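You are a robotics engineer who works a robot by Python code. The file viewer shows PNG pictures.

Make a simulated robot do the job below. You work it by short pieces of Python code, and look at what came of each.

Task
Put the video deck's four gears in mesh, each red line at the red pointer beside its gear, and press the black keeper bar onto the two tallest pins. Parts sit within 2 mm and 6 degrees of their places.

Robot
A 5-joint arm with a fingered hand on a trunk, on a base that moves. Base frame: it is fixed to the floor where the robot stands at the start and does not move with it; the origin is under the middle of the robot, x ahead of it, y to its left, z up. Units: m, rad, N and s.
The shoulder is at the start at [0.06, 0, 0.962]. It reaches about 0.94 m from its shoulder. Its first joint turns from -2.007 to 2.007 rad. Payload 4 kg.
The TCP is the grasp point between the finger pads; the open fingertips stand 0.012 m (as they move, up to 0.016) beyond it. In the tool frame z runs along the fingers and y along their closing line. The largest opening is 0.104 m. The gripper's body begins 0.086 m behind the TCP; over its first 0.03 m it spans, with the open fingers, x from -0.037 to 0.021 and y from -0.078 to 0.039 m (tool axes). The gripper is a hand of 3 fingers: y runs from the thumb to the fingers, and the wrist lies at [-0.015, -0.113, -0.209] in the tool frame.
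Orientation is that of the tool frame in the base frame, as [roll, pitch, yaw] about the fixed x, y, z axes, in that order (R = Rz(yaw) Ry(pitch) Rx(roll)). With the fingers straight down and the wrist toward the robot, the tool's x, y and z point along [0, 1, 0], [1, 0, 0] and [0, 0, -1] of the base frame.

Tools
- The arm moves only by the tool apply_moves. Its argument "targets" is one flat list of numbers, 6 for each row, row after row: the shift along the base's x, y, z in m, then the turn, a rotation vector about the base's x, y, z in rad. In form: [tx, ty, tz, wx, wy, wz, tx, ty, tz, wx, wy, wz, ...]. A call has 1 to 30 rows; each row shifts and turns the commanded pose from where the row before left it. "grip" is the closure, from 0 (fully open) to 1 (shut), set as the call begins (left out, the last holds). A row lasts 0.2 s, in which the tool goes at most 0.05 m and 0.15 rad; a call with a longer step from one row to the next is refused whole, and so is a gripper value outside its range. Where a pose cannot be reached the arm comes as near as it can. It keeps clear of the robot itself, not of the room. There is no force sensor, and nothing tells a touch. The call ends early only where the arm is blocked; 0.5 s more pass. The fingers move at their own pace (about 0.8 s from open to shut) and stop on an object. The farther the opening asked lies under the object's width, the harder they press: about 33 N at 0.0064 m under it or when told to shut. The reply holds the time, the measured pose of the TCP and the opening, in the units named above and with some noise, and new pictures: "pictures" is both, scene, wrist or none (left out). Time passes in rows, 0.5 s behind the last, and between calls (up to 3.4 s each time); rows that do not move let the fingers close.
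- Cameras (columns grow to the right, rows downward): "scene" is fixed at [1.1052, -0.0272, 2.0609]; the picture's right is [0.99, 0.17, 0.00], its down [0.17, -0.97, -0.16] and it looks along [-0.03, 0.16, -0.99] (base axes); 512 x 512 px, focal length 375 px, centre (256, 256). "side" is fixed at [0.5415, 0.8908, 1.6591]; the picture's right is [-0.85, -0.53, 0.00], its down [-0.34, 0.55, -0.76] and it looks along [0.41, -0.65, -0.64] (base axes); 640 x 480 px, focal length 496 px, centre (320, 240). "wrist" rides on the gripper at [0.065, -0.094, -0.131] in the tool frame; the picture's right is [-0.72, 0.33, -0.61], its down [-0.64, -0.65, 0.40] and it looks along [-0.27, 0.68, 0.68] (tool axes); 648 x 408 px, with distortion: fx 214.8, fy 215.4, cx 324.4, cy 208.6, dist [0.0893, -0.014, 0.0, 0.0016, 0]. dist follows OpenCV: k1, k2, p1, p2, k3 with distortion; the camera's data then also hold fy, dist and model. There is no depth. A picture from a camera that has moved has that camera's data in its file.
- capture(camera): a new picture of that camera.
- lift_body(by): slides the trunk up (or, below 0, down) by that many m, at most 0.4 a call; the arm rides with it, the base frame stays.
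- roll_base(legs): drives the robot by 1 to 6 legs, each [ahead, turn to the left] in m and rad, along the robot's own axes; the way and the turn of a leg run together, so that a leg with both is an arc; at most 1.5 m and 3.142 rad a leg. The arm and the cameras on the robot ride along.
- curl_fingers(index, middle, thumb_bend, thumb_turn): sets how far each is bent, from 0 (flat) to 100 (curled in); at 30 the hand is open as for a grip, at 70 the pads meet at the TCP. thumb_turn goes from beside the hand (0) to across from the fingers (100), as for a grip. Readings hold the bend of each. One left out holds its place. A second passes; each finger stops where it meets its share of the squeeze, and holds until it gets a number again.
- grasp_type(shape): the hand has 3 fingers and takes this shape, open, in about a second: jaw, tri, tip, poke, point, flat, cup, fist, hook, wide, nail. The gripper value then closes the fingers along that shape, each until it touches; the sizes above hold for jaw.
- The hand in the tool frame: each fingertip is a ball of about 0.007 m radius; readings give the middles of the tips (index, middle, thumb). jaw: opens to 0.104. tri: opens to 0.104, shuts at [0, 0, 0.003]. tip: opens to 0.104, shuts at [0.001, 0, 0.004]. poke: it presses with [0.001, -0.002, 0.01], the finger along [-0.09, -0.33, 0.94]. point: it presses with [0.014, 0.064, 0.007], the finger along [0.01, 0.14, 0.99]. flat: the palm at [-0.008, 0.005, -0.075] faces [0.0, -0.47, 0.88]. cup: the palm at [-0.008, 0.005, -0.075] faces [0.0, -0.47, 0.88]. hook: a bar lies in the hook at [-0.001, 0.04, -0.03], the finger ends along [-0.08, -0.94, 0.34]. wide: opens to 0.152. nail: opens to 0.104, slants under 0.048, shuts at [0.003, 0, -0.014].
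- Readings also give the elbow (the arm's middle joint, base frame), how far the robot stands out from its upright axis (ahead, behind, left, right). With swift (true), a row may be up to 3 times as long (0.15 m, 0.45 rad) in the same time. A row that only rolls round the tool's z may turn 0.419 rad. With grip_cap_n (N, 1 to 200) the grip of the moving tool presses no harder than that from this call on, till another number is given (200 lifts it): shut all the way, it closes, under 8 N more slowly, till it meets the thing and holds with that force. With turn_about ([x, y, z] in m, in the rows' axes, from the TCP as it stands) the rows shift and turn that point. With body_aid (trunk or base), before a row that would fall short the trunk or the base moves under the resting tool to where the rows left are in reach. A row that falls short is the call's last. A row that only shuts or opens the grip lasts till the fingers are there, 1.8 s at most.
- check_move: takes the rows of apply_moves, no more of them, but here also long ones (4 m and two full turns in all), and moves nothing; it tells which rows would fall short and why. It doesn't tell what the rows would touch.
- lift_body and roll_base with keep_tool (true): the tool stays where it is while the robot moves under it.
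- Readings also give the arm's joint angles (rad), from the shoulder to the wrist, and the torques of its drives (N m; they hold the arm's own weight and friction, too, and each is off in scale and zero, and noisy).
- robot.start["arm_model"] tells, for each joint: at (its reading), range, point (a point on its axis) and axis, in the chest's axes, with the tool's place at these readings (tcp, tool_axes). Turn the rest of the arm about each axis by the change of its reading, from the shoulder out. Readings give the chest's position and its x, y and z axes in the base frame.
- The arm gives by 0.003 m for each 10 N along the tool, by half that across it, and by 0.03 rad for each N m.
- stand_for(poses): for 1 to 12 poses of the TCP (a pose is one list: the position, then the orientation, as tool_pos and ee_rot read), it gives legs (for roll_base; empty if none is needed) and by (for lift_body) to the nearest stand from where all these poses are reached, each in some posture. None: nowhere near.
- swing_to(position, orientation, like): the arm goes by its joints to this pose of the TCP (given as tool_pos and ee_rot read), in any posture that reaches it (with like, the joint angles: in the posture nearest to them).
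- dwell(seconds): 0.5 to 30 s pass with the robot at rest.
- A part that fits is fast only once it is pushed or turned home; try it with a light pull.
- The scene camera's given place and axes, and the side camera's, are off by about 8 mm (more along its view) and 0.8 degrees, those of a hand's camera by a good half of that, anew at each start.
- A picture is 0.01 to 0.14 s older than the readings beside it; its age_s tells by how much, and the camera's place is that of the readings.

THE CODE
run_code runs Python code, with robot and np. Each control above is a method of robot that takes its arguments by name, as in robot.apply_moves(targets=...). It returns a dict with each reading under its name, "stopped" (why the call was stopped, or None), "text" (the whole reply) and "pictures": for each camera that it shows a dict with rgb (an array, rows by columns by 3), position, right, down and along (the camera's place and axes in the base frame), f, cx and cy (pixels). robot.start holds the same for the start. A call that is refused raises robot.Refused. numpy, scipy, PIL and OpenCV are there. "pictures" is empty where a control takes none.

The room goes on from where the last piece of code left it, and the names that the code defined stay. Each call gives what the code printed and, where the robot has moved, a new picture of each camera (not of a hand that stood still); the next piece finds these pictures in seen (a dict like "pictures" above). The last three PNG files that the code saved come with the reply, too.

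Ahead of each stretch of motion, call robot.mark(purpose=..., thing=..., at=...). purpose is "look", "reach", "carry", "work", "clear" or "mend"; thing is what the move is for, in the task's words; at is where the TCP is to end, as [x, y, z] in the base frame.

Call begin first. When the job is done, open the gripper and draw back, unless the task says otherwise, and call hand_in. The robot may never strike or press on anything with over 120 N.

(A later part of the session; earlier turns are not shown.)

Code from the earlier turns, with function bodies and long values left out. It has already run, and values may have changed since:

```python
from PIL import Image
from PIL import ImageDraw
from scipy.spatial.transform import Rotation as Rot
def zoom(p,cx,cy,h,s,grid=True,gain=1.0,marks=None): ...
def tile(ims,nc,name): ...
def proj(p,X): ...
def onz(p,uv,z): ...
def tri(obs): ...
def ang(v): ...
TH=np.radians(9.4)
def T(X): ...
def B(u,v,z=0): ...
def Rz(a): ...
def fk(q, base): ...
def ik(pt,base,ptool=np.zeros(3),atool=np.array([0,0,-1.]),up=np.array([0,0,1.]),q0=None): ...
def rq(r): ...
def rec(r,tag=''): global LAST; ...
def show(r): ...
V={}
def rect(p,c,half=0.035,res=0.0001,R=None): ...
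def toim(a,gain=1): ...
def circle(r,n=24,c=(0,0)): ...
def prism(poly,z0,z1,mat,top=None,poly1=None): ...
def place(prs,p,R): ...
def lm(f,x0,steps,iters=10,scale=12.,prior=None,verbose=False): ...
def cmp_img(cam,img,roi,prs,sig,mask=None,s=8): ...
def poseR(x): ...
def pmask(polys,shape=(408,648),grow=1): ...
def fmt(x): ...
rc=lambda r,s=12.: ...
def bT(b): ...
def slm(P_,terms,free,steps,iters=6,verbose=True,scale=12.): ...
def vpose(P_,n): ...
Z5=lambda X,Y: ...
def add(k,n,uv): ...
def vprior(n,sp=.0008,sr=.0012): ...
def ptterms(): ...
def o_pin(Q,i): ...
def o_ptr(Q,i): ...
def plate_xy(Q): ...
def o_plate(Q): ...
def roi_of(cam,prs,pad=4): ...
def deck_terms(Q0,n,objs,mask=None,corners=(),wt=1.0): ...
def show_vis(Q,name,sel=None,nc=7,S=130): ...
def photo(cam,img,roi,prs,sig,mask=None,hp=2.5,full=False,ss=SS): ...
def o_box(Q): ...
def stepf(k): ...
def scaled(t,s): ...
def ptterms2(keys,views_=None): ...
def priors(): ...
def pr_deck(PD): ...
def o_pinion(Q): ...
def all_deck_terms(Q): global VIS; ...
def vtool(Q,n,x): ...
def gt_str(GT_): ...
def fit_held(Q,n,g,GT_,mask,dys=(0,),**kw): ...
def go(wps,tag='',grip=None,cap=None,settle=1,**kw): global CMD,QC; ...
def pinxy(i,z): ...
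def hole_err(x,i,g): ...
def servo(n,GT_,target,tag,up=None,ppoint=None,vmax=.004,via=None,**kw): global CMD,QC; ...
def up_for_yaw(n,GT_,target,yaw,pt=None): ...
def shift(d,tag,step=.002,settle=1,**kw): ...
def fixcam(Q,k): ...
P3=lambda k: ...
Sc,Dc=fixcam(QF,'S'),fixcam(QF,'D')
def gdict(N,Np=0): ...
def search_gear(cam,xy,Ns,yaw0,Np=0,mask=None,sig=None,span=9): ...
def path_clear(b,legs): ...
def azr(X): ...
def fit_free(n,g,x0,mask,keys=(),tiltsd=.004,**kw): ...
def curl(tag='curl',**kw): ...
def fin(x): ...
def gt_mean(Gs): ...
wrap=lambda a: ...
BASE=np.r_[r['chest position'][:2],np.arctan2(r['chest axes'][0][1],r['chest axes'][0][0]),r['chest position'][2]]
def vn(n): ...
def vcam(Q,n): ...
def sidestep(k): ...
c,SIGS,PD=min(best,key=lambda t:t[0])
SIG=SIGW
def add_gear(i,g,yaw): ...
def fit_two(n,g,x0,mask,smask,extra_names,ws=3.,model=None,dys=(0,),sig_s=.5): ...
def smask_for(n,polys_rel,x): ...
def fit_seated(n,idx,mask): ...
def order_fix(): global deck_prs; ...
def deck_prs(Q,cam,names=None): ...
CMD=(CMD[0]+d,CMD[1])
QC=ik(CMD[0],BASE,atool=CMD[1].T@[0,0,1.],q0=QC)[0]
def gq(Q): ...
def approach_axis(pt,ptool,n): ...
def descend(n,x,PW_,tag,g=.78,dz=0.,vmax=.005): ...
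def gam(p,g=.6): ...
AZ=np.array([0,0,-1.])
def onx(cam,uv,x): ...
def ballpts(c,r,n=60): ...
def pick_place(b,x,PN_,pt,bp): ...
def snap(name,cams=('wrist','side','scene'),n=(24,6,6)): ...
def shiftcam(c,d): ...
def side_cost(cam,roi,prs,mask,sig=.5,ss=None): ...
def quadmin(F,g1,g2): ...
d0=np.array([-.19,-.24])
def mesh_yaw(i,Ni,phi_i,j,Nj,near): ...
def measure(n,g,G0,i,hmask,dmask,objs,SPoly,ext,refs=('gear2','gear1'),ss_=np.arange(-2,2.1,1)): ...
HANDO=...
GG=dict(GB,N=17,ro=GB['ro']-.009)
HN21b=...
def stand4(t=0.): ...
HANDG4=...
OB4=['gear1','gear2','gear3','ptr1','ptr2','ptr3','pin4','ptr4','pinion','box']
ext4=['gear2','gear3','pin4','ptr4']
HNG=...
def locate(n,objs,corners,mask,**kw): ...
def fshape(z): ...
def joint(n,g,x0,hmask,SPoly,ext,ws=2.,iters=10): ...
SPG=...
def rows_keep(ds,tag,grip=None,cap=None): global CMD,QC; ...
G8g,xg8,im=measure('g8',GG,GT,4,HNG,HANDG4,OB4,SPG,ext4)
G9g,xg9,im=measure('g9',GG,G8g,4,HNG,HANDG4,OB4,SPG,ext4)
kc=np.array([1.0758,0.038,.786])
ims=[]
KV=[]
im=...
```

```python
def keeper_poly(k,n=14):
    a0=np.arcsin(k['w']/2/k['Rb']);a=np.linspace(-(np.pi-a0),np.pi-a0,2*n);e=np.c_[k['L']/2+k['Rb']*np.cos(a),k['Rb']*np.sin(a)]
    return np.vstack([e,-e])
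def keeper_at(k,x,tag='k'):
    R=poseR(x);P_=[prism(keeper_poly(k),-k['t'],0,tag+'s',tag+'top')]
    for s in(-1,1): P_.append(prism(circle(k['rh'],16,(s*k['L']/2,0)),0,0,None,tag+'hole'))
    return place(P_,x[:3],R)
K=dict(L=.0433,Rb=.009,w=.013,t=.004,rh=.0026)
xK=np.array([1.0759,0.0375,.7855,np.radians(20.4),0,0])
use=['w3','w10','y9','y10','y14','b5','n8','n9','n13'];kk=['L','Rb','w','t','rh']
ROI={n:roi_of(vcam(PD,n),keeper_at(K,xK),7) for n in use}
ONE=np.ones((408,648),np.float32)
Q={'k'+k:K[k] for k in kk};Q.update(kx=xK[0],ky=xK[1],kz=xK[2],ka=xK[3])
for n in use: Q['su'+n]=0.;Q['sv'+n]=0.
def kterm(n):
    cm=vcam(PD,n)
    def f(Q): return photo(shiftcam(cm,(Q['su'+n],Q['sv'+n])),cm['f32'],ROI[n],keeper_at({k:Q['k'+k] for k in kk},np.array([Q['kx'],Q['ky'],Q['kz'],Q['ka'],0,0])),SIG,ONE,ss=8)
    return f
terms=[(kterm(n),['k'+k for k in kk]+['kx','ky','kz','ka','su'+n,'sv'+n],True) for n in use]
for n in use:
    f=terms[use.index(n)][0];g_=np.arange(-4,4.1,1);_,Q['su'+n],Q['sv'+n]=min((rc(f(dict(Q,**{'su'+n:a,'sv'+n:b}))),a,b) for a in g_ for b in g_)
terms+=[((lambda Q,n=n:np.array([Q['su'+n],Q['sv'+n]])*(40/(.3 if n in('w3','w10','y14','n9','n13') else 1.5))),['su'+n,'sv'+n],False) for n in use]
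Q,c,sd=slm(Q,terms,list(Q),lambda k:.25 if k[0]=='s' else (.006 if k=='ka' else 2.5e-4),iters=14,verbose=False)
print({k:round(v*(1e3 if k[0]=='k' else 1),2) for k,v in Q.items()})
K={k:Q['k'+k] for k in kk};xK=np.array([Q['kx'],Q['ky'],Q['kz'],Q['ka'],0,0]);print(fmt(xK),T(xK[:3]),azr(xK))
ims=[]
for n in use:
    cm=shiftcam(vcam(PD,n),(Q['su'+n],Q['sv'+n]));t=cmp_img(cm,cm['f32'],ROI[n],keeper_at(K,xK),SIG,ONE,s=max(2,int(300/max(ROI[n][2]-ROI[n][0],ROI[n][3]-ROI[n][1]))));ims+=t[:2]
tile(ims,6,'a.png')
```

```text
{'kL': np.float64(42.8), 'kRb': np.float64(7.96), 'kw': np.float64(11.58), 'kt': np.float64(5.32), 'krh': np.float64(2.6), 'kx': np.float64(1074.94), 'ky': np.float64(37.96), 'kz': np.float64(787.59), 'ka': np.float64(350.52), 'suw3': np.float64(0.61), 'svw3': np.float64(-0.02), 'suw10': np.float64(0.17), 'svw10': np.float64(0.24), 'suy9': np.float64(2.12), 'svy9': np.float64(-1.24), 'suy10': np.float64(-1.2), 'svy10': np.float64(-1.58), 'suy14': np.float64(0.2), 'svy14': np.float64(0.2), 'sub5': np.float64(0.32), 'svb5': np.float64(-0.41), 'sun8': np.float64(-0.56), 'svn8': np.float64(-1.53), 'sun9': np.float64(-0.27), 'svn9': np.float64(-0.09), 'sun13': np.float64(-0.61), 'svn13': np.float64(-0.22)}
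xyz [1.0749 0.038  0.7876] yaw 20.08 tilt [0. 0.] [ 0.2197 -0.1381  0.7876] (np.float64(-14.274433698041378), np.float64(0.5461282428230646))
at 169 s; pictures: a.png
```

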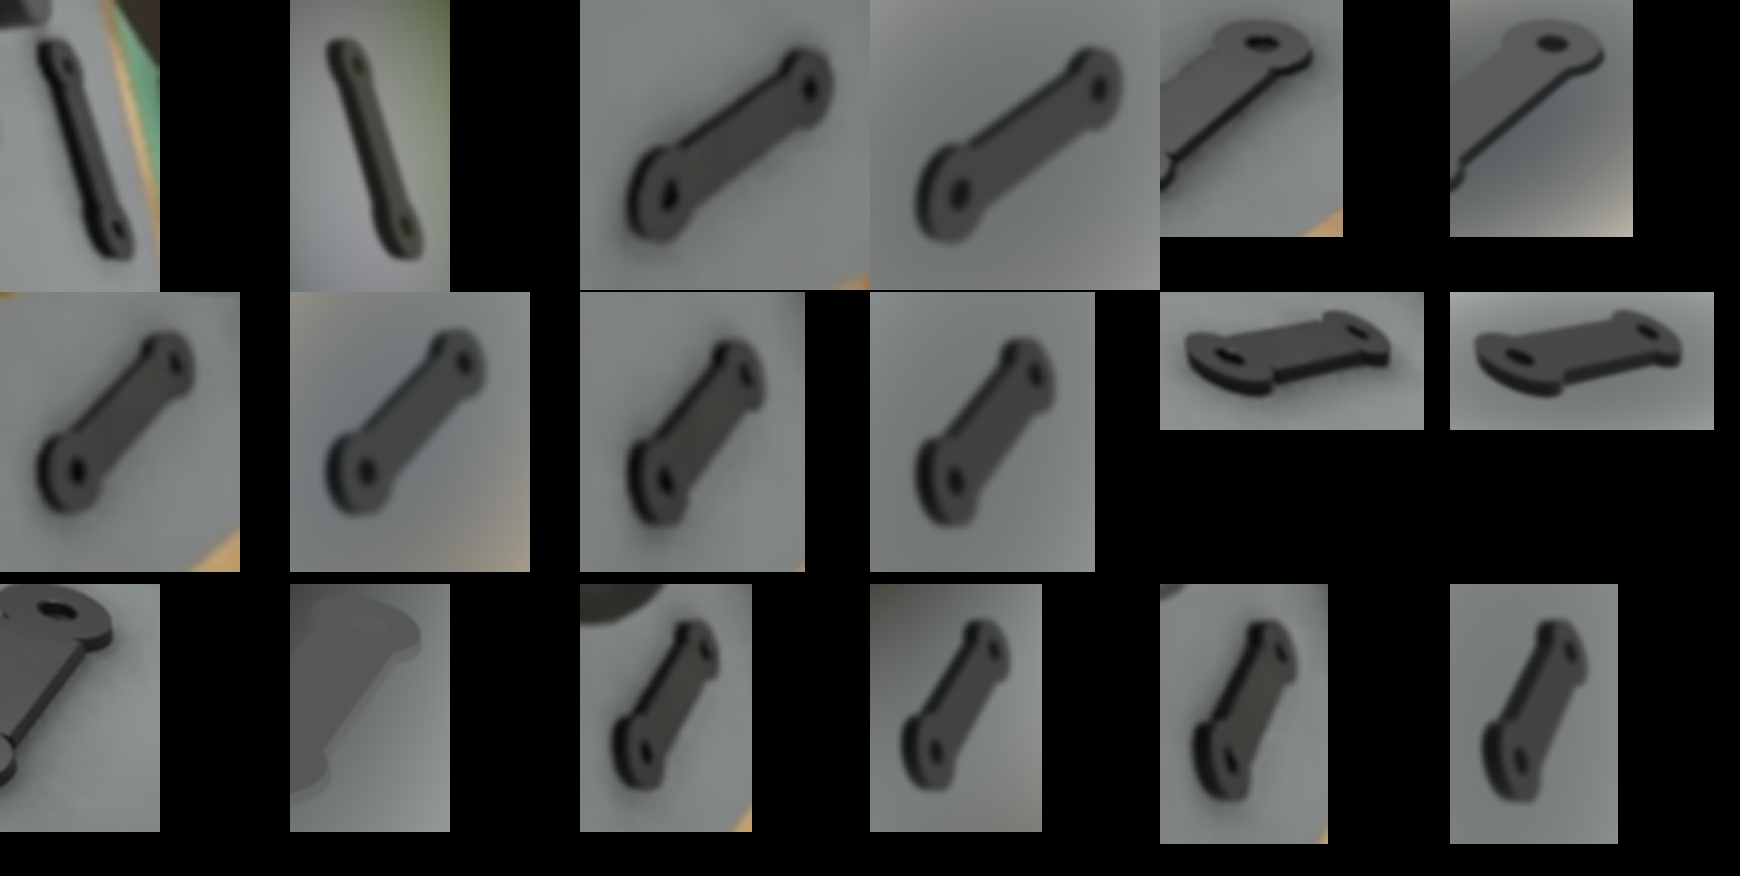

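```python
print('deck corners',[T(np.r_[c,0])[:2].round(4) for c in plate_xy(PD)])
def topview(cm,cu,cv,z,half=.11,res=.0003):
    R=Rz(TH);a=rect(cm,B(cu,cv,z),half,res,R=R);im=toim(255*(np.clip(a,0,255)/255)**.7);d=ImageDraw.Draw(im);n=im.size[0]
    for u_ in np.arange(-1,1,.02):
        X=(u_-cu+half)/res;Y=(half-(u_-cv))/res
        if 0<X<n: d.line([X,0,X,8],fill=(255,0,255));d.text((X+2,8),'%.2f'%u_,fill=(255,0,255))
        if 0<Y<n: d.line([0,Y,8,Y],fill=(255,0,255));d.text((10,Y-4),'%.2f'%u_,fill=(255,0,255))
    return im
tile([topview(vcam(PD,'w10'),.22,-.12,.781),topview(vcam(PD,'y10'),.22,-.12,.781),topview(dict(Sc,f32=V['n14']['scene']['f32']),.22,-.12,.781),topview(vcam(PD,'side:n8'),.22,-.12,.781)],2,'a.png')
sd_=vcam(PD,'side:n8');sc=dict(Sc,f32=V['n14']['scene']['f32'])
print('poster corners',[T(tri([sd_,sc],[a,b])[0] if isinstance(tri([sd_,sc],[a,b]),tuple) else tri([sd_,sc],[a,b])).round(3) for a,b in[((249,297),(275,222)),((323,205),(272,347.5)),((180,194),(335,203)),((275,115),(333,358))]])
```

```text
deck corners [array([ 0.0298, -0.1172]), array([ 0.1541, -0.1193]), array([0.1577, 0.0945]), array([0.0334, 0.0966])]
Traceback (most recent call last):
  File "code137", line 11, in <module>
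    print('poster corners',[T(tri([sd_,sc],[a,b])[0] if isinstance(tri([sd_,sc],[a,b]),tuple) else tri([sd_,sc],[a,b])).round(3) for a,b in[((249,297),(275,222)),((323,205),(272,347.5)),((180,194),(335,203)),((275,115),(333,358))]])
                                                                   ~~~^^^^^^^^^^^^^^^^
TypeError: tri() takes 1 positional argument but 2 were given
at 169 s; pictures: a.png
```

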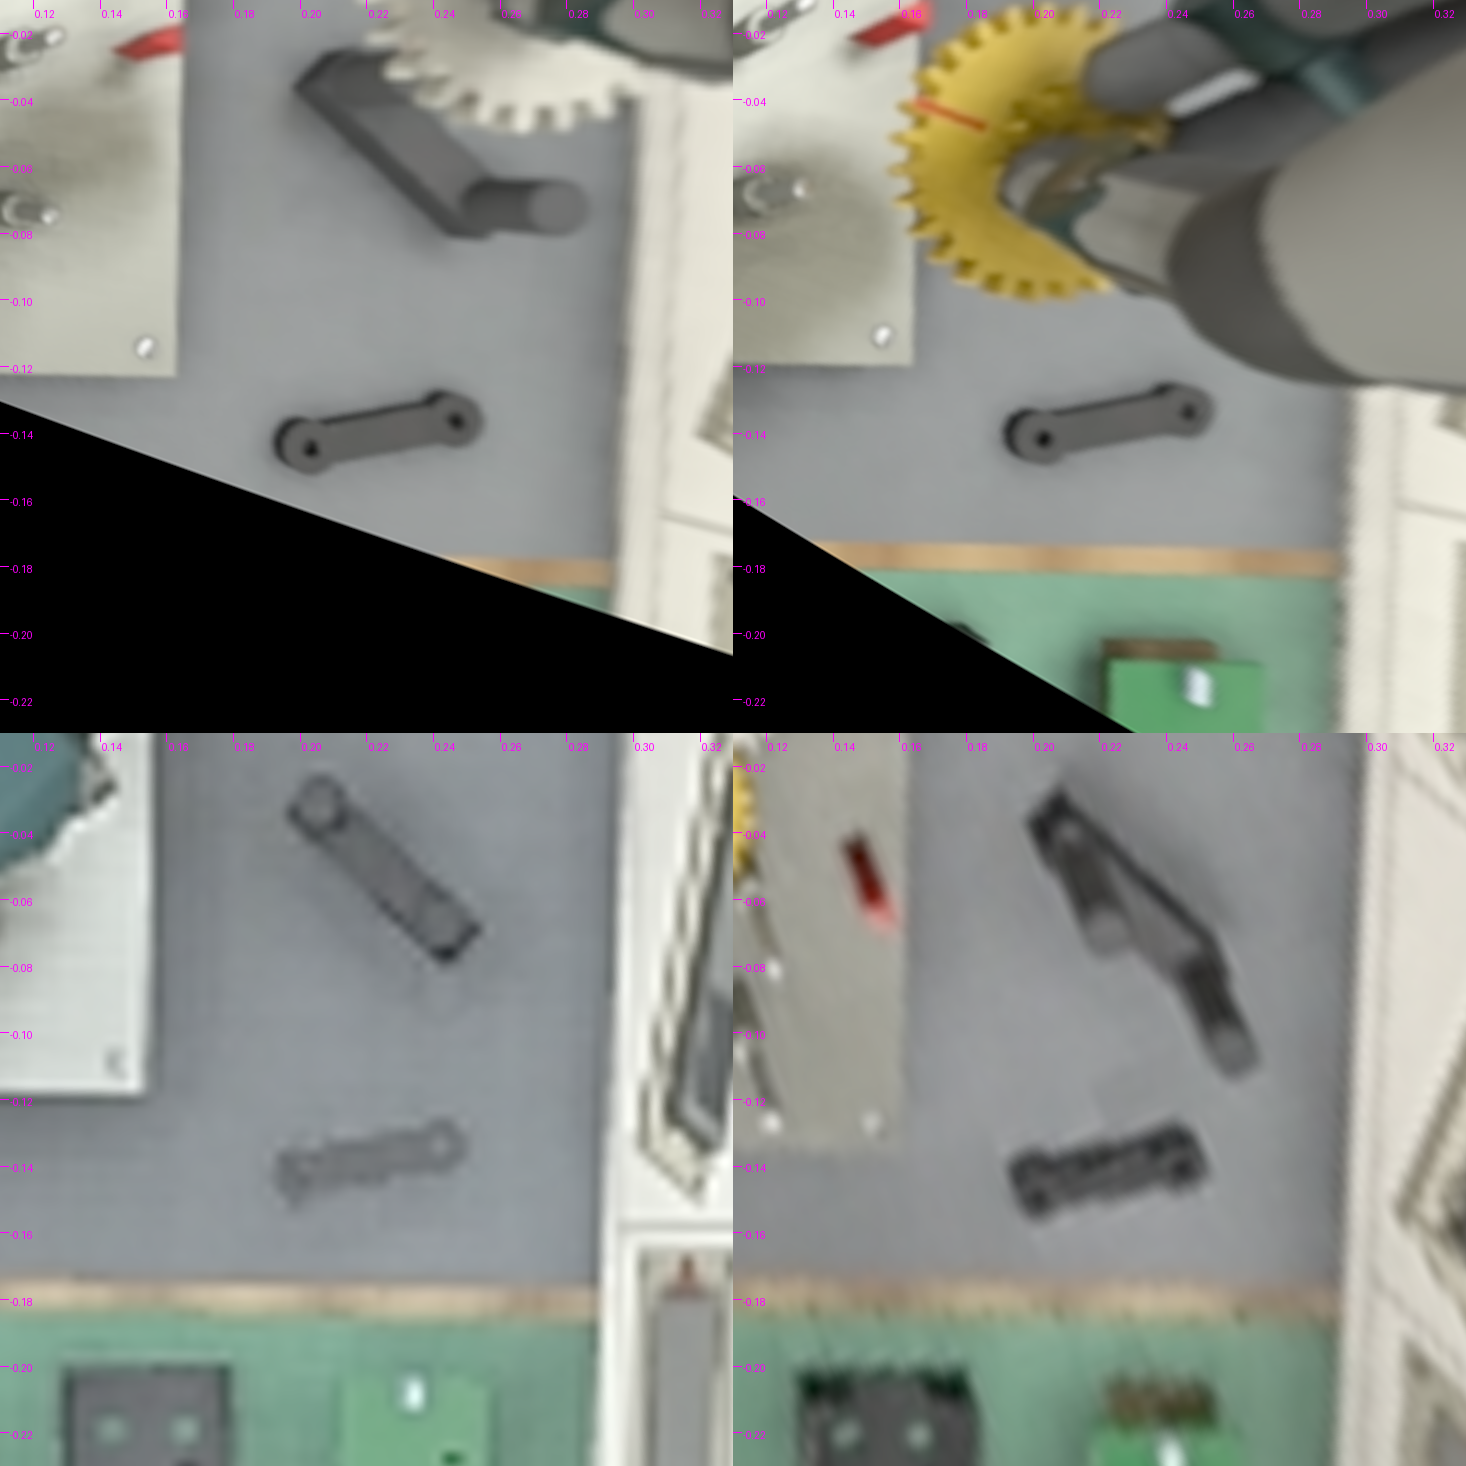

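```python
def simpush(path,x0,mu,c,rb=.0075,psi=np.radians(-14)):
    x=np.array(x0,float);L2=K['L']/2;tr=[x.copy()]
    P=np.vstack([np.linspace(a,b,max(2,int(np.linalg.norm(b-a)/1e-4)),endpoint=False) for a,b in zip(path[:-1],path[1:])]+[path[-1]])
    for k in range(1,len(P)):
        vp=P[k]-P[k-1]
        for it in range(3):
            R=np.array([[np.cos(x[2]),-np.sin(x[2])],[np.sin(x[2]),np.cos(x[2])]]);cands=[]
            for off,r_ in((0,rb),(.007,.0062)):
                q=R.T@(P[k]-off*np.array([np.cos(psi),np.sin(psi)])-x[:2])
                for s in(-1,1):
                    d=q-[s*L2,0];n_=np.linalg.norm(d);cands.append((n_-K['Rb']-r_,np.array([s*L2,0])+d/n_*K['Rb'],-d/n_))
                if abs(q[0])<L2-.005: sg=np.sign(q[1]);cands.append((abs(q[1])-K['w']/2-r_,np.array([q[0],sg*K['w']/2]),np.array([0,-sg])))
            pen,pc,n=min(cands,key=lambda t:t[0])
            if pen>=-1e-6: break
            J=np.array([[1,0,-pc[1]],[0,1,pc[0]]]);A=np.diag([1,1,1/c**2]);M=J@A@J.T;t=np.array([-n[1],n[0]]);v=R.T@vp if it==0 else np.zeros(2)
            f=np.linalg.solve(M,-pen*n+(v@t)*t);fn,ft=f@n,f@t
            if fn<=0 or abs(ft)>mu*fn: f=n+mu*np.sign(ft)*t;f=f*(-pen)/max(n@M@f,1e-3)
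            tw=A@J.T@f;x[:2]+=R@tw[:2];x[2]+=tw[2]
        tr.append(x.copy())
    return x,np.array(tr)
k0=np.r_[T(xK[:3])[:2],xK[3]-TH];e=np.array([np.cos(k0[2]),np.sin(k0[2])]);nl=np.array([-e[1],e[0]])
def arcpath(piv,s0,turn,lat=.0135,lead=.005,ds=0.):
    c=k0[:2]+piv*e;pts=[k0[:2]+s0*e+(lat+lead)*nl]
    for a in np.linspace(0,np.radians(turn),9):
        R=np.array([[np.cos(a),-np.sin(a)],[np.sin(a),np.cos(a)]]);pts.append(c+R@((s0+ds*a/np.radians(turn)-piv)*e+lat*nl))
    return np.array(pts)
for piv,s0,turn,ds in[(.021,-.011,62,0),(.016,-.011,62,0),(.016,-.011,70,0),(.012,-.011,70,0),(.016,-.009,70,.003)]:
    path=arcpath(piv,s0,turn,ds=ds);print(piv,s0,turn,'thumb end',path[-1].round(4))
    for mu in(.3,1.2):
        print('   mu',mu,[ (lambda x:(x[:2].round(3).tolist(),round(np.degrees(x[2]))))(simpush(path,k0,mu,c)[0]) for c in(.014,.018,.024)])
```

```text
0.021 -0.011 62 thumb end [ 0.2179 -0.1608]
   mu 0.3 [([0.232, -0.159], 77), ([0.232, -0.164], 57), ([0.232, -0.166], 40)]
   mu 1.2 [([0.231, -0.162], 75), ([0.232, -0.164], 56), ([0.232, -0.166], 40)]
0.016 -0.011 62 thumb end [ 0.2145 -0.1569]
   mu 0.3 [([0.229, -0.156], 70), ([0.229, -0.16], 53), ([0.229, -0.163], 38)]
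   mu 1.2 [([0.228, -0.159], 68), ([0.228, -0.161], 52), ([0.229, -0.163], 37)]
0.016 -0.011 70 thumb end [ 0.2177 -0.1596]
   mu 0.3 [([0.232, -0.158], 76), ([0.232, -0.162], 57), ([0.232, -0.165], 40)]
   mu 1.2 [([0.231, -0.161], 73), ([0.232, -0.163], 55), ([0.232, -0.165], 39)]
0.012 -0.011 70 thumb end [ 0.2144 -0.1564]
   mu 0.3 [([0.229, -0.156], 70), ([0.229, -0.159], 53), ([0.229, -0.162], 38)]
   mu 1.2 [([0.228, -0.158], 68), ([0.228, -0.16], 51), ([0.229, -0.162], 37)]
0.016 -0.009 70 thumb end [ 0.2185 -0.1547]
   mu 0.3 [([0.231, -0.159], 58), ([0.231, -0.161], 44), ([0.231, -0.163], 31)]
   mu 1.2 [([0.231, -0.159], 58), ([0.231, -0.161], 43), ([0.231, -0.163], 31)]
at 169 s; pictures: none, as the robot has not moved
```

```python
robot.mark(purpose='clear',thing='green gear',at=[float(v) for v in CMD[0]+[.02,-.01,.04]])
r=shift([0,0,.0015],'g11a',step=.002,settle=1,grip=.79)
p0=CMD[0].copy()
r=go([p0+[0,0,.02],p0+[0.022,-.012,.04]],'g11',atool=AZ,cyl=False,vmax=.016,settle=0)
snap('g11',n=(16,8,2))
add_gear(4,GG,np.radians(-140.7))
OBA=['gear1','gear2','gear3','ptr1','ptr2','ptr3','ptr4','pinion','box']
CORN=(0,1.6,3.5,3.7)
locate('g11',OBA,(),HANDO,span=.004)
fit_seated('g11',[1,2,3,4],HANDO)
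toim(V['g11']['wrist']['f32'][130:330,130:370]).resize((1200,1000),Image.BICUBIC).save('a.png')
```

```text
t 169.5 pos [0.9561, 0.083, 0.8124] T [ 0.1098 -0.0743  0.8124] rot [3.118, 0.032, 1.576] w 0.0266 stopped None
  q [ 1.803  0.129  2.426 -0.082 -0.052] tau [-0.76 -9.1  -6.26 -0.84  0.03] base [0.5407, 0.0264, 1.766] chest [0.5424, 0.0258, 0.9622]
  rows 2 err mm [0.2 0.9 1.2] by joints [ 0.8 -0.5  1. ] rot [-0.2   0.16  0.23] tips [[0.0015, 0.0182, -0.0143], [-0.0079, -0.004, -0.0504], [0.0019, -0.0237, -0.0148]] [72.0, 95.0, 50.0, 100.0]
t 170.8 pos [0.9775, 0.0707, 0.8509] T [ 0.1289 -0.0899  0.8509] rot [-3.14, 0.003, 1.509] w 0.0224 stopped None
  q [ 1.831  0.087  2.307  0.103 -0.003] tau [-0.59 -9.9  -6.8  -0.81  0.  ] base [0.5407, 0.0264, 1.766] chest [0.5424, 0.0257, 0.9622]
  rows 4 err mm [-0.4  0.6 -0.3] by joints [ 1.3 -0.1  1.7] rot [-0.11  0.09  0.16] tips [[0.0024, 0.0183, -0.014], [-0.009, -0.0027, -0.0472], [0.0014, -0.0195, -0.0155]] [72.0, 93.0, 50.0, 100.0]
g11 cam corr [-2.17 -1.05 -0.4   2.17  0.66  3.78] 6157251
gear 1 off pin mm [ 0.1  -0.07 -0.12] line-pointer deg -0.2 tilt [-0.09  0.4 ]
gear 2 off pin mm [-0.05  0.25 -0.58] line-pointer deg -0.71 tilt [ 0.78 -0.36]
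gear 3 off pin mm [-0.11  0.26  1.15] line-pointer deg 0.37 tilt [ 0.6  -0.71]
gear 4 off pin mm [ 0.24 -0.23  1.39] line-pointer deg -1.51 tilt [-1.12 -1.33]
at 171 s; pictures: scene, wrist, side, a.png
```

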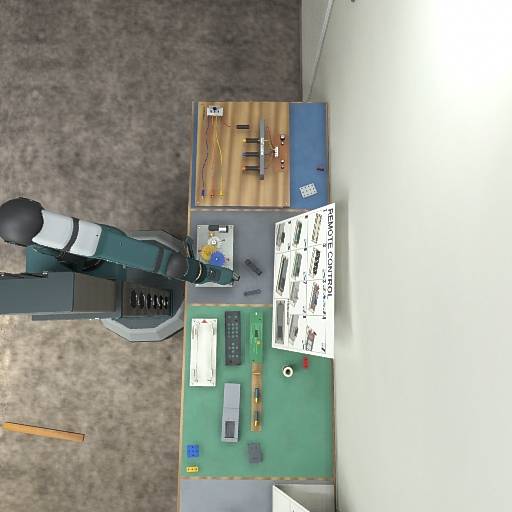

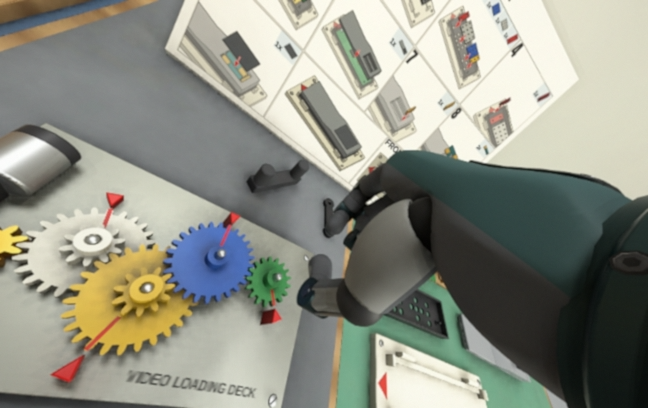

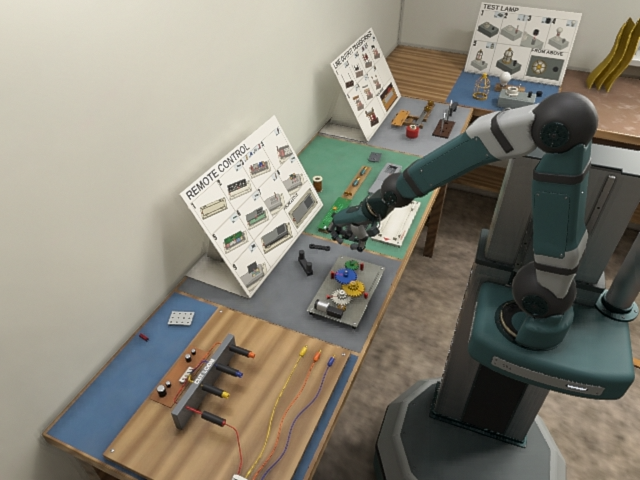

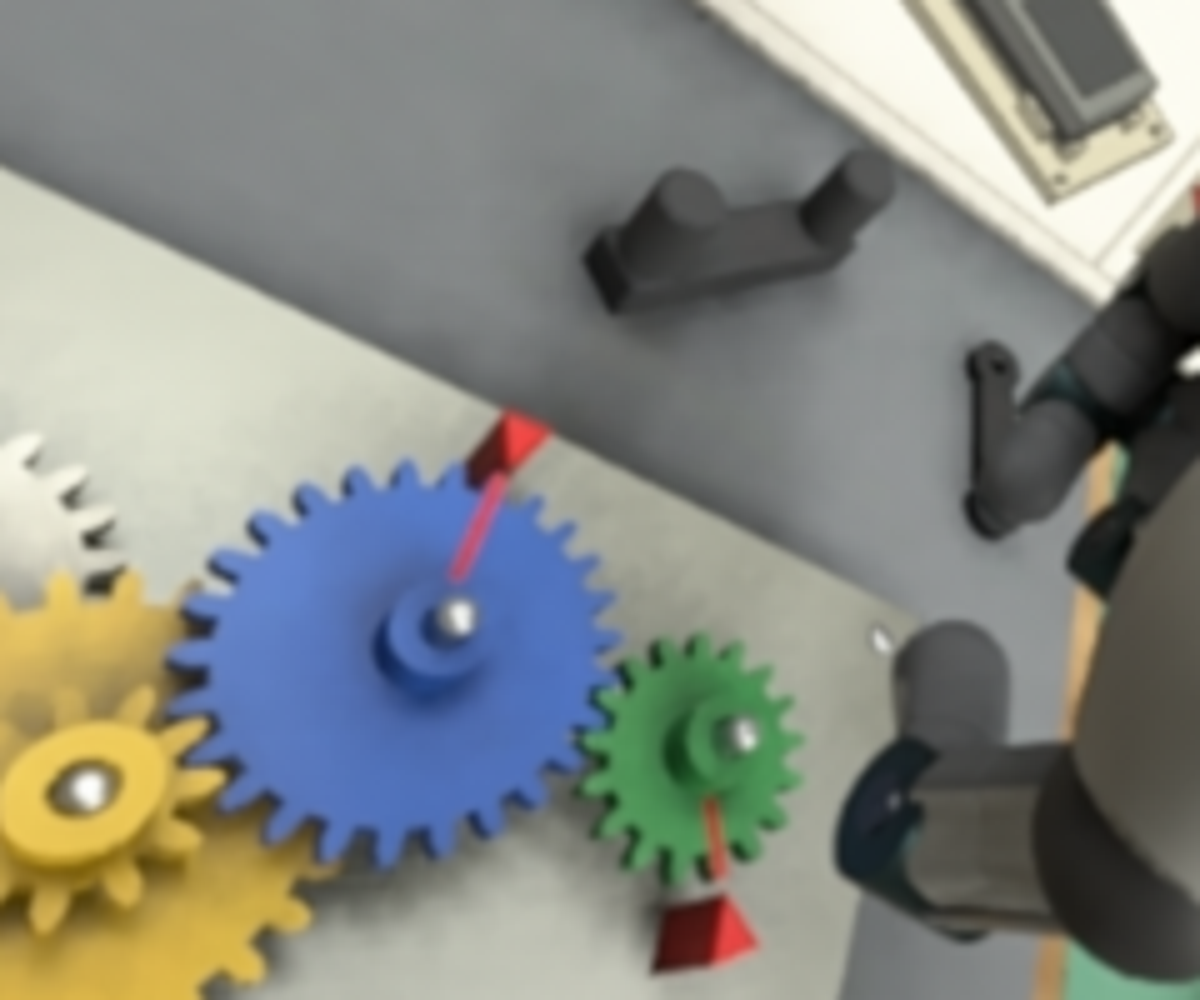

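```python
PT=np.array([.0018,-.0195,-.015]);ATP=np.array([0,np.sin(np.radians(13)),-np.cos(np.radians(13))])
path=arcpath(.021,-.011,58,lead=.005)
ZT=.7882
st_=B(*path[0],ZT+.012)
q,p,R,e=ik(B(*path[0],ZT),BASE,PT,ATP);print(np.degrees(q),e)
robot.mark(purpose='reach',thing='black keeper bar',at=[float(v) for v in p])
c0=CMD[0]+CMD[1]@PT;print(T(c0))
r=go([B(.175,-.111,.85),st_+[-.004,0,.016],st_],'k1',ptool=PT,atool=ATP,cyl=False,vmax=.022,settle=0)
snap('k1',n=(16,8,2))
def fit_keeper(n,x0,mask,free=(0,1,2,3),extra=[],iters=10,starts=(0,)):
    cm=vcam(PD,n);roi=roi_of(cm,keeper_at(K,x0),6);free=list(free);st=np.array([3e-4,3e-4,3e-4,.01,.02,.01])[free];out=[]
    for dy in starts:
        xb=np.array(x0,float);xb[3]+=np.radians(dy)
        def mkx(a): x=xb.copy();x[free]=a;return x
        a,c,sd=lm(lambda a:photo(cm,cm['f32'],roi,extra+keeper_at(K,mkx(a)),SIG,mask,ss=8),xb[free],st,iters=iters);out.append((c,mkx(a)))
    c,x=min(out,key=lambda t:t[0]);print(n,round(c),fmt(x),'T',T(x[:3]),'dir T',round(np.degrees(x[3]-TH),1),'|',gt_str(vtool(PD,n,x)))
    return x,cmp_img(cm,cm['f32'],roi,extra+keeper_at(K,x),SIG,mask,s=int(520/max(roi[2]-roi[0],roi[3]-roi[1])))
xK1,im=fit_keeper('k1',xK,HN21b)
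tile(im+[zoom(gam(V['k1']['wrist']),320,250,50,6)],4,'a.png')
```

```text
[106.5552  26.9879 123.808  -20.8096   0.0104] 3.3306690738754696e-16
[ 0.1107 -0.0843  0.8662]
t 172.8 pos [1.0807, 0.05, 0.7904] T [ 0.2274 -0.1272  0.7904] rot [2.915, 0.002, 1.482] w 0.0224 stopped None
  q [ 1.857  0.442  2.155 -0.326 -0.003] tau [ -1.01 -14.76  -6.14  -1.01   0.05] base [0.5407, 0.0264, 1.766] chest [0.5425, 0.0258, 0.9622]
  rows 8 err mm [0.3 2.3 0.4] by joints [1.3 1.3 0.3] rot [-0.13  0.14  0.27] tips [[0.0024, 0.0183, -0.014], [-0.009, -0.0027, -0.0472], [0.0014, -0.0195, -0.0155]] [72.0, 93.0, 50.0, 100.0]
k1 15753 xyz [1.0749 0.0419 0.7881] yaw 19.30 tilt [0. 0.] T [ 0.2203 -0.1342  0.7881] dir T 9.9 | tool xyz [-7.58 -6.48  0.73] yaw -65.59 tilt [12.87 -0.14]
at 173 s; pictures: scene, wrist, side
```

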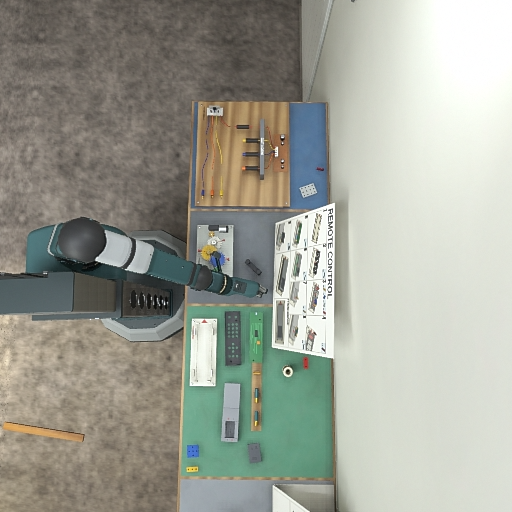

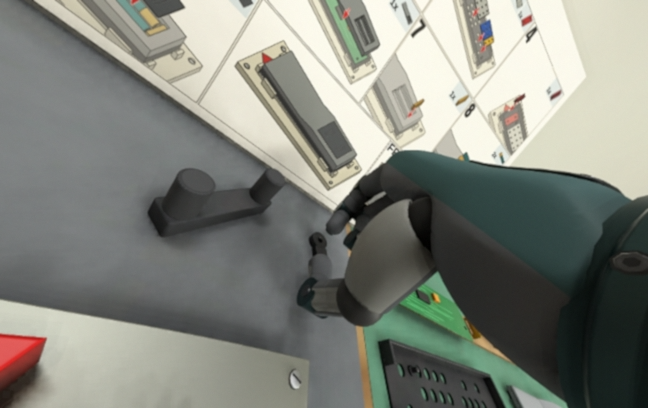

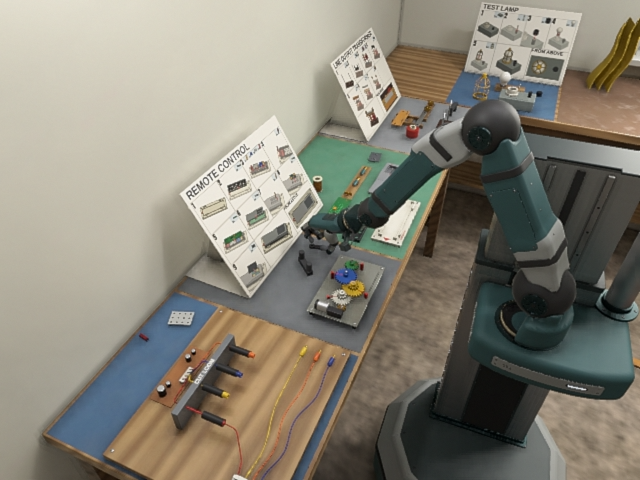

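```python
CORN=(1,1.08,1.15,1.25,0.85,0.7)
locate('k1',['ptr3'],(),HANDO,span=.004)
xK1,im=fit_keeper('k1',xK,HN21b,free=(0,1,3))
p,R=vpose(PD,'k1');th=p+R@PT;print('thumb',T(th),'cmd',T(CMD[0]+CMD[1]@PT))
def outline(cm,x): 
    return list(proj(cm,keeper_at(K,x)[0][1]))
def ballo(cm,c,r,n=30):
    d=c-cm['position'];d/=np.linalg.norm(d);a=np.cross(d,[1,0,0]);a/=np.linalg.norm(a);b=np.cross(d,a);t_=np.linspace(0,2*np.pi,n);return [(*u,(255,255,0)) for u in proj(cm,c+r*(np.outer(np.cos(t_),a)+np.outer(np.sin(t_),b)))]
cs=shiftcam(vcam(PD,'side:k1'),d0);c=proj(cs,xK[:3])[0];cs2=shiftcam(vcam(PD,'side:n8'),d0)
tile(im[:2]+[zoom(gam(V['k1']['wrist']),320,250,40,7,marks=outline(vcam(PD,'k1'),xK)),zoom(gam(cs),c[0],c[1],20,14,marks=outline(cs,xK)+ballo(cs,th,.008)),zoom(gam(cs2),c[0],c[1],20,14,marks=outline(cs,xK))],3,'b.png')
```

```text
code17:25: RuntimeWarning: invalid value encountered in cast
  uv=np.round(((uv-[x0-.5,y0-.5])*ss-.5)*16).astype(np.int32); ua,ub=uv[:n],uv[n:]
k1 cam corr [-3.87  3.9  -0.07 -0.31 -0.36 -0.5 ] 416225
k1 117641 xyz [1.0717 0.0393 0.7876] yaw 19.88 tilt [0. 0.] T [ 0.2168 -0.1362  0.7876] dir T 10.5 | tool xyz [-13.98  -5.29   1.47] yaw -64.98 tilt [12.89 -0.16]
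thumb [ 0.2038 -0.1165  0.8004] cmd [ 0.2055 -0.122   0.8002]
at 173 s; pictures: b.png
```

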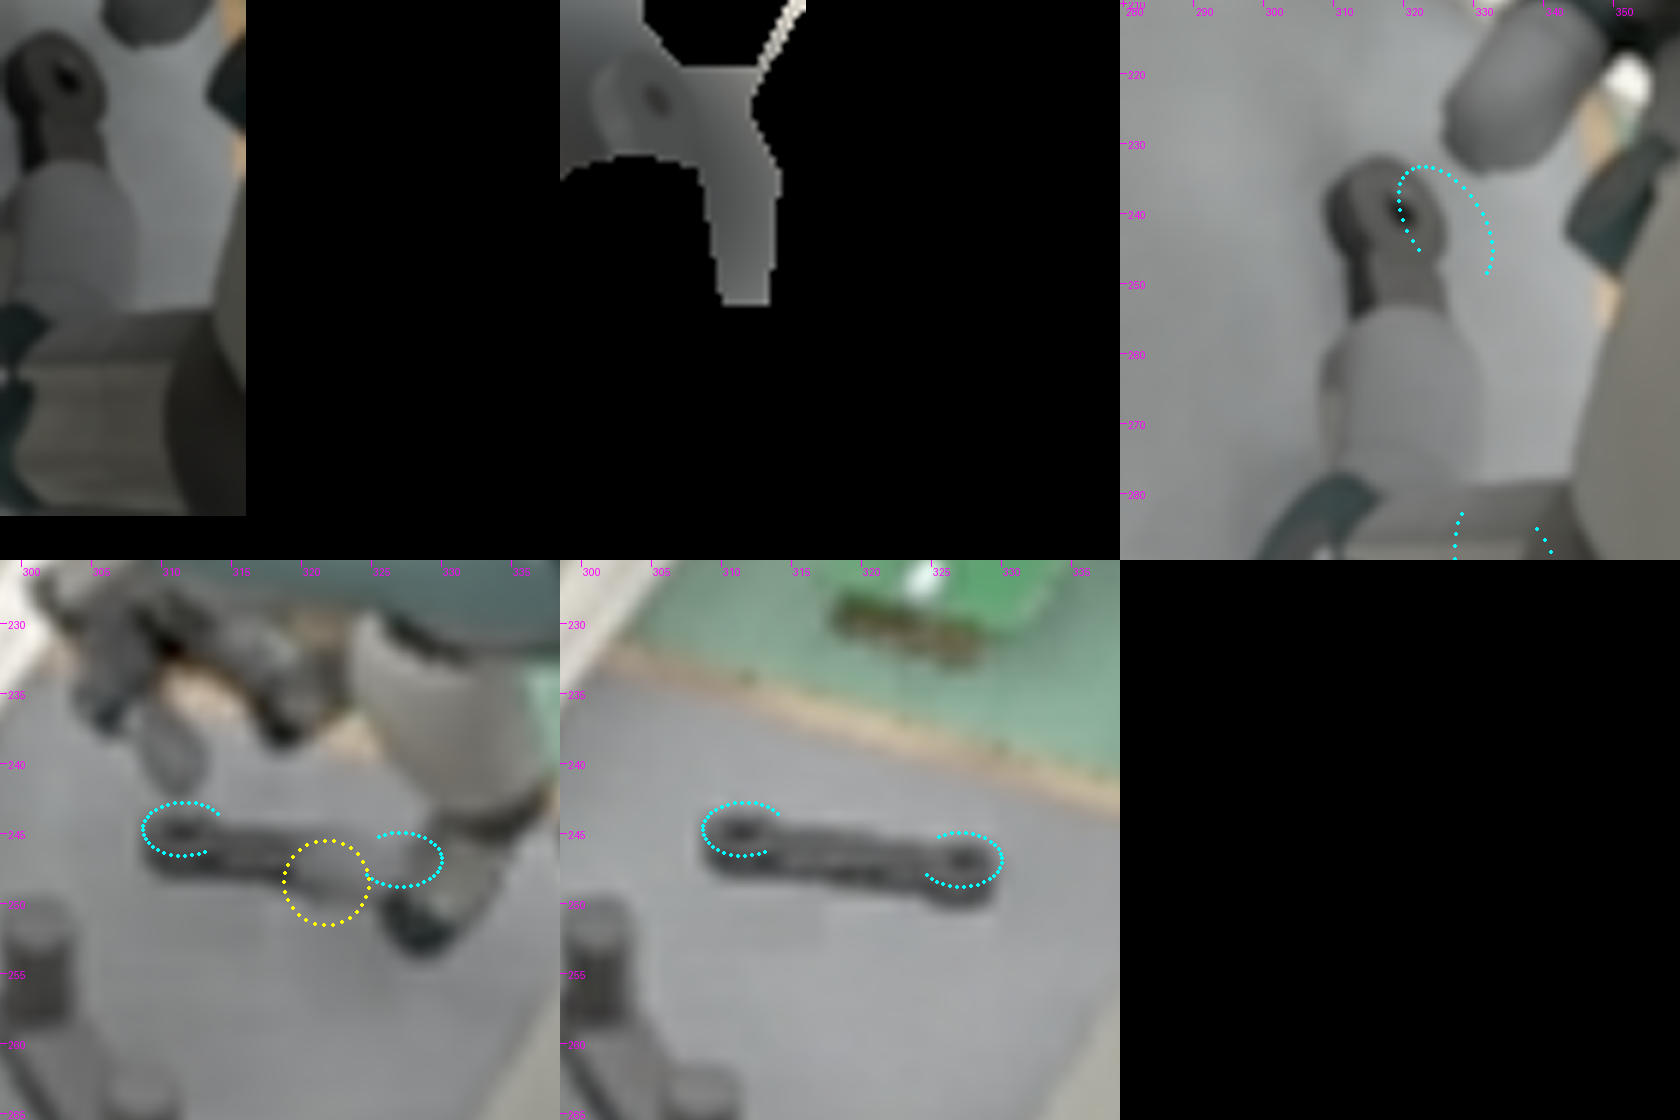

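```python
for k in vn('k1'): PD[k]=0.
off=np.array([.0008,.0022]);ZT=.7896
pts=[B(*(path[0]+off),ZT+.004),B(*(path[0]+off-nl*.001),ZT)]+[B(*(w+off),ZT) for w in path[1:]]
q,p,R,e_=ik(pts[-1],BASE,PT,ATP)
robot.mark(purpose='work',thing='black keeper bar',at=[float(v) for v in p])
r=go(pts,'k2',ptool=PT,atool=ATP,cyl=False,vmax=.0055,settle=0)
snap('k2',n=(16,8,2))
cs=shiftcam(vcam(PD,'side:k2'),d0);c=proj(cs,B(.23,-.157,.787))[0]
tile([zoom(gam(V['k2']['wrist']),320,250,45,7),zoom(gam(cs),c[0],c[1],20,15)],2,'b.png')
```

```text
t 175.6 pos [1.0967, 0.0158, 0.7791] T [ 0.2376 -0.1635  0.7791] rot [2.918, 0.006, 1.426] w 0.0224 stopped None
  q [ 1.913  0.504  2.086 -0.318 -0.007] tau [ -0.89 -15.72  -6.05  -0.99   0.02] base [0.5407, 0.0264, 1.766] chest [0.5425, 0.0258, 0.9622]
  rows 12 err mm [-0.4  2.  -0.3] by joints [0.9 1.4 0.5] rot [-0.28  0.23  0.44] tips [[0.0024, 0.0183, -0.014], [-0.009, -0.0027, -0.0472], [0.0014, -0.0195, -0.0155]] [72.0, 93.0, 50.0, 100.0]
at 176 s; pictures: scene, wrist, side, b.png
```

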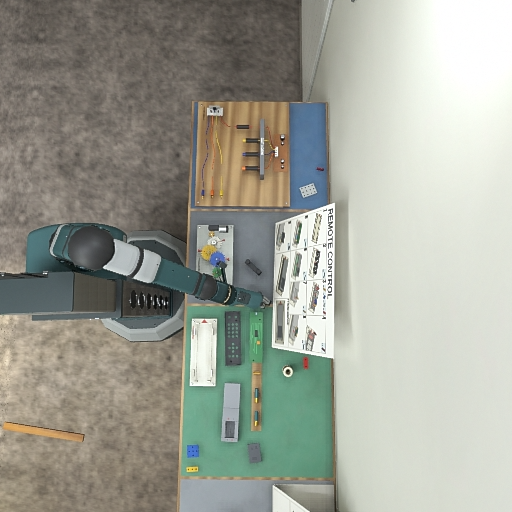

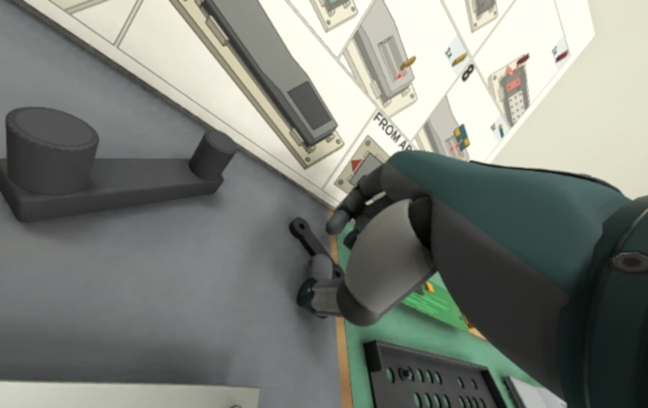

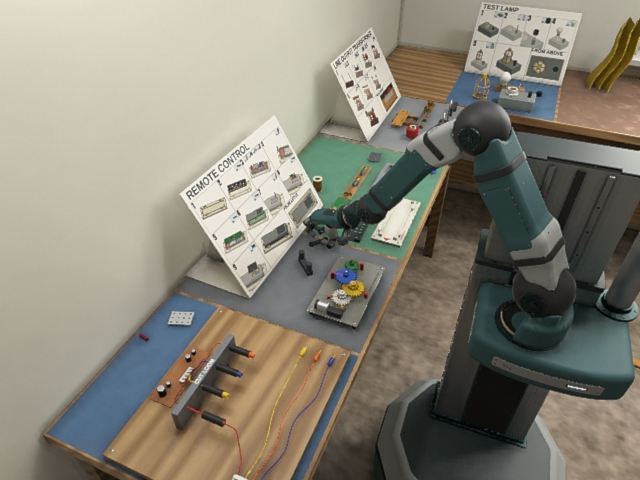

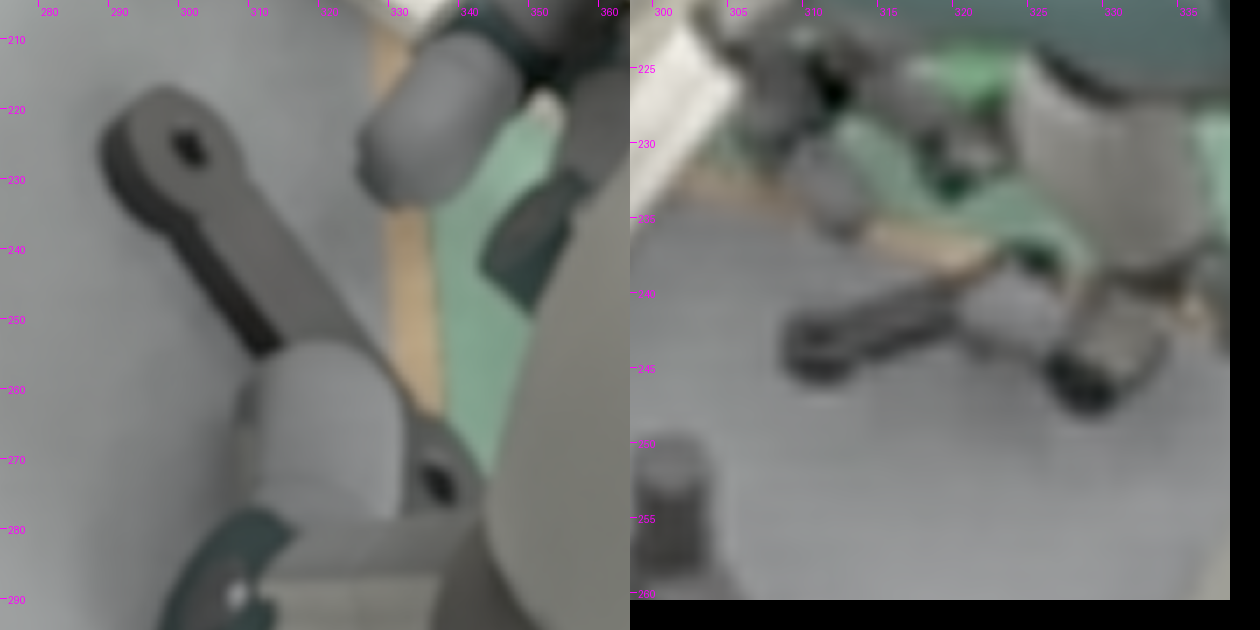

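```python
cm=vcam(PD,'k2');a=onz(cm,(301.5,225.6),.788);b=onz(cm,(337.2,273.4),.788);print(np.linalg.norm(a-b))
x0=np.r_[(a+b)/2,np.radians(ang(a-b)),0,0]
HK=pmask([[(307,261),(312,255),(321,252.5),(330,256),(333,266),(333,278),(350,277),(350,330),(290,320),(295,291),(306,278)],[(324,229),(330,236),(340,236),(352,212),(360,190),(335,205)],[(342,244),(350,230),(380,220),(380,290),(343,290),(344,265),(347,252)],[(327,200),(340,200),(340,262),(333,262),(329,250)]],grow=1)
K['L']=.0431
xK2,im=fit_keeper('k2',x0,HK);print(azr(xK2))
tile(im,3,'a.png')
```

```text
0.043474113718916234
k2 35331 xyz [1.0905 0.0217 0.7882] yaw 60.08 tilt [0. 0.] T [ 0.2324 -0.1567  0.7882] dir T 50.7 | tool xyz [ 5.32 -6.32 -9.95] yaw -21.77 tilt [12.81 -0.32]
(np.float64(-15.790259313346432), np.float64(0.5632299799181472))
at 176 s; pictures: a.png
```

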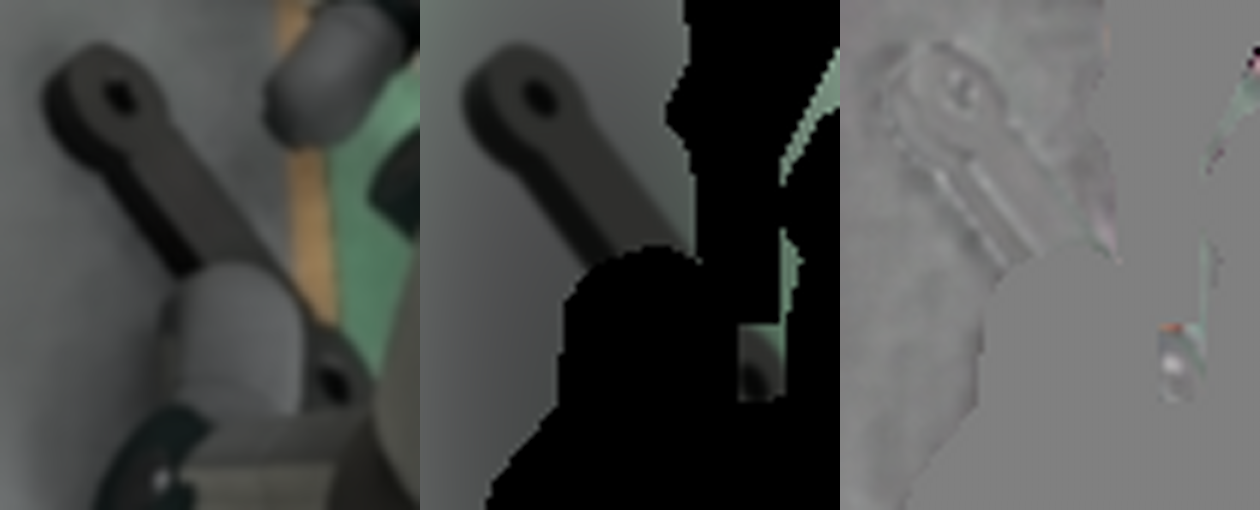

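```python
k1_=np.r_[T(xK1[:3])[:2]*0+[.2203,-.1342],np.radians(10.3)]
for c in(.014,.016,.018,.02): x=simpush(np.array([w+off+[.001,.0012] for w in path]),k1_,.8,c)[0];print(c,x[:2].round(4),np.degrees(x[2]).round(1))
k2_=np.r_[T(xK2[:3])[:2],xK2[3]-TH];e2=np.array([np.cos(k2_[2]),np.sin(k2_[2])]);n2=np.array([-e2[1],e2[0]])
def ipath(piv,s0,turn,lat=-.0126,lead=-.0035):
    c=k2_[:2]+piv*e2;pts=[k2_[:2]+s0*e2+(lat+lead)*n2]
    for a in np.linspace(0,np.radians(turn),5):
        R=np.array([[np.cos(a),-np.sin(a)],[np.sin(a),np.cos(a)]]);pts.append(c+R@((s0-piv)*e2+lat*n2))
    return np.array(pts)
for piv,s0,turn in[(-.025,.0115,20),(-.025,.0115,24),(-.025,.0115,28)]:
    ip=ipath(piv,s0,turn);print(turn,ip[-1].round(4),[(lambda x:(x[:2].round(3).tolist(),round(np.degrees(x[2]))))(simpush(ip,k2_,.8,c,rb=.0066,psi=np.radians(165))[0]) for c in(.015,.017,.019)])
```

```text
0.014 [ 0.2312 -0.1583] 68.8
0.016 [ 0.2312 -0.1594] 59.2
0.018 [ 0.2312 -0.1604] 51.6
0.02 [ 0.2312 -0.1612] 45.5
20 [ 0.2405 -0.1458] [([0.226, -0.151], 75), ([0.226, -0.151], 71), ([0.226, -0.15], 68)]
24 [ 0.2384 -0.1442] [([0.225, -0.15], 80), ([0.224, -0.149], 75), ([0.224, -0.149], 72)]
28 [ 0.2361 -0.1427] [([0.223, -0.149], 84), ([0.222, -0.149], 79), ([0.222, -0.148], 75)]
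at 176 s; pictures: none, as the robot has not moved
```

```python
def keyrows(keys,ptool,tag,grip=None,cap=None):
    """keys: (point, up axis in the tool frame, rows)"""
    global CMD,QC
    pp,RR=CMD;q=QC;p0=pp+RR@ptool;a0=RR.T@[0,0,1.];rows=[]
    for pt,at,n in keys:
        for s in np.arange(1,n+1)/n:
            a=a0*(1-s)+np.asarray(at)*s;q,p,R,e=ik(p0*(1-s)+np.asarray(pt)*s,BASE,ptool,a/np.linalg.norm(a),q0=q);assert e<4e-4,e
            rows.append(np.r_[p-pp,Rot.from_matrix(R@RR.T).as_rotvec()]);pp,RR=p,R
        p0=np.asarray(pt);a0=np.asarray(at)
    a={'targets':[float(v) for v in np.ravel(rows)]}
    if grip is not None: a['grip']=grip
    if cap is not None: a['grip_cap_n']=cap
    r=rec(robot.apply_moves(**a),tag);CMD=(pp,RR);QC=q;show(r);print('  by joints',((fk(rq(r),BASE)[0]-pp)*1e3).round(1),r['fingertips'],[l for l in r['text'].split('\n') if l.split(':')[0] not in robot.start and not l.startswith(('shape','joints allow'))]);return r
PI=np.array([.0024,.0183,-.0143]);ip=ipath(-.025,.0115,26)+[-.0008,-.0008];ZT=.7895
print(T(CMD[0]+CMD[1]@PI),ip[0])
q,p,R,e_=ik(B(*ip[-1],ZT),BASE,PI,AZ)
robot.mark(purpose='work',thing='black keeper bar',at=[float(v) for v in p])
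r=keyrows([(B(*ip[0],ZT+.001),AZ,4)]+[(B(*w,ZT),AZ,1) for w in ip[1:]],PI,'k3')
snap('k3',n=(16,8,2))
x0=np.r_[B(.223,-.149,.7882),np.radians(75)+TH,0,0]
xK3,im=fit_keeper('k3',x0,HK,starts=(-6,0,6));print(azr(xK3))
tile(im+[zoom(gam(V['k3']['wrist']),320,250,45,6)],4,'a.png')
```

```text
[ 0.2523 -0.1678  0.7974] [ 0.2514 -0.1588]
t 177.8 pos [1.0737, 0.0363, 0.7753] T [ 0.2182 -0.1396  0.7753] rot [3.14, 0.001, 1.456] w 0.0224 stopped None
  q [ 1.883  0.48   2.018 -0.003 -0.003] tau [ -1.19 -16.12  -6.2   -0.68   0.05] base [0.5407, 0.0264, 1.766] chest [0.5425, 0.0258, 0.9622]
  by joints [0.9 0.9 0.3] [[0.0024, 0.0183, -0.014], [-0.009, -0.0027, -0.0472], [0.0014, -0.0195, -0.0155]] []
k3 59752 xyz [1.0781 0.0277 0.7882] yaw 82.68 tilt [0. 0.] T [ 0.2211 -0.1487  0.7882] dir T 73.3 | tool xyz [ -7.2    4.   -12.71] yaw -0.73 tilt [ 0.03 -0.11]
(np.float64(-15.310026791403576), np.float64(0.5502036190075987))
at 178 s; pictures: scene, wrist, side
```

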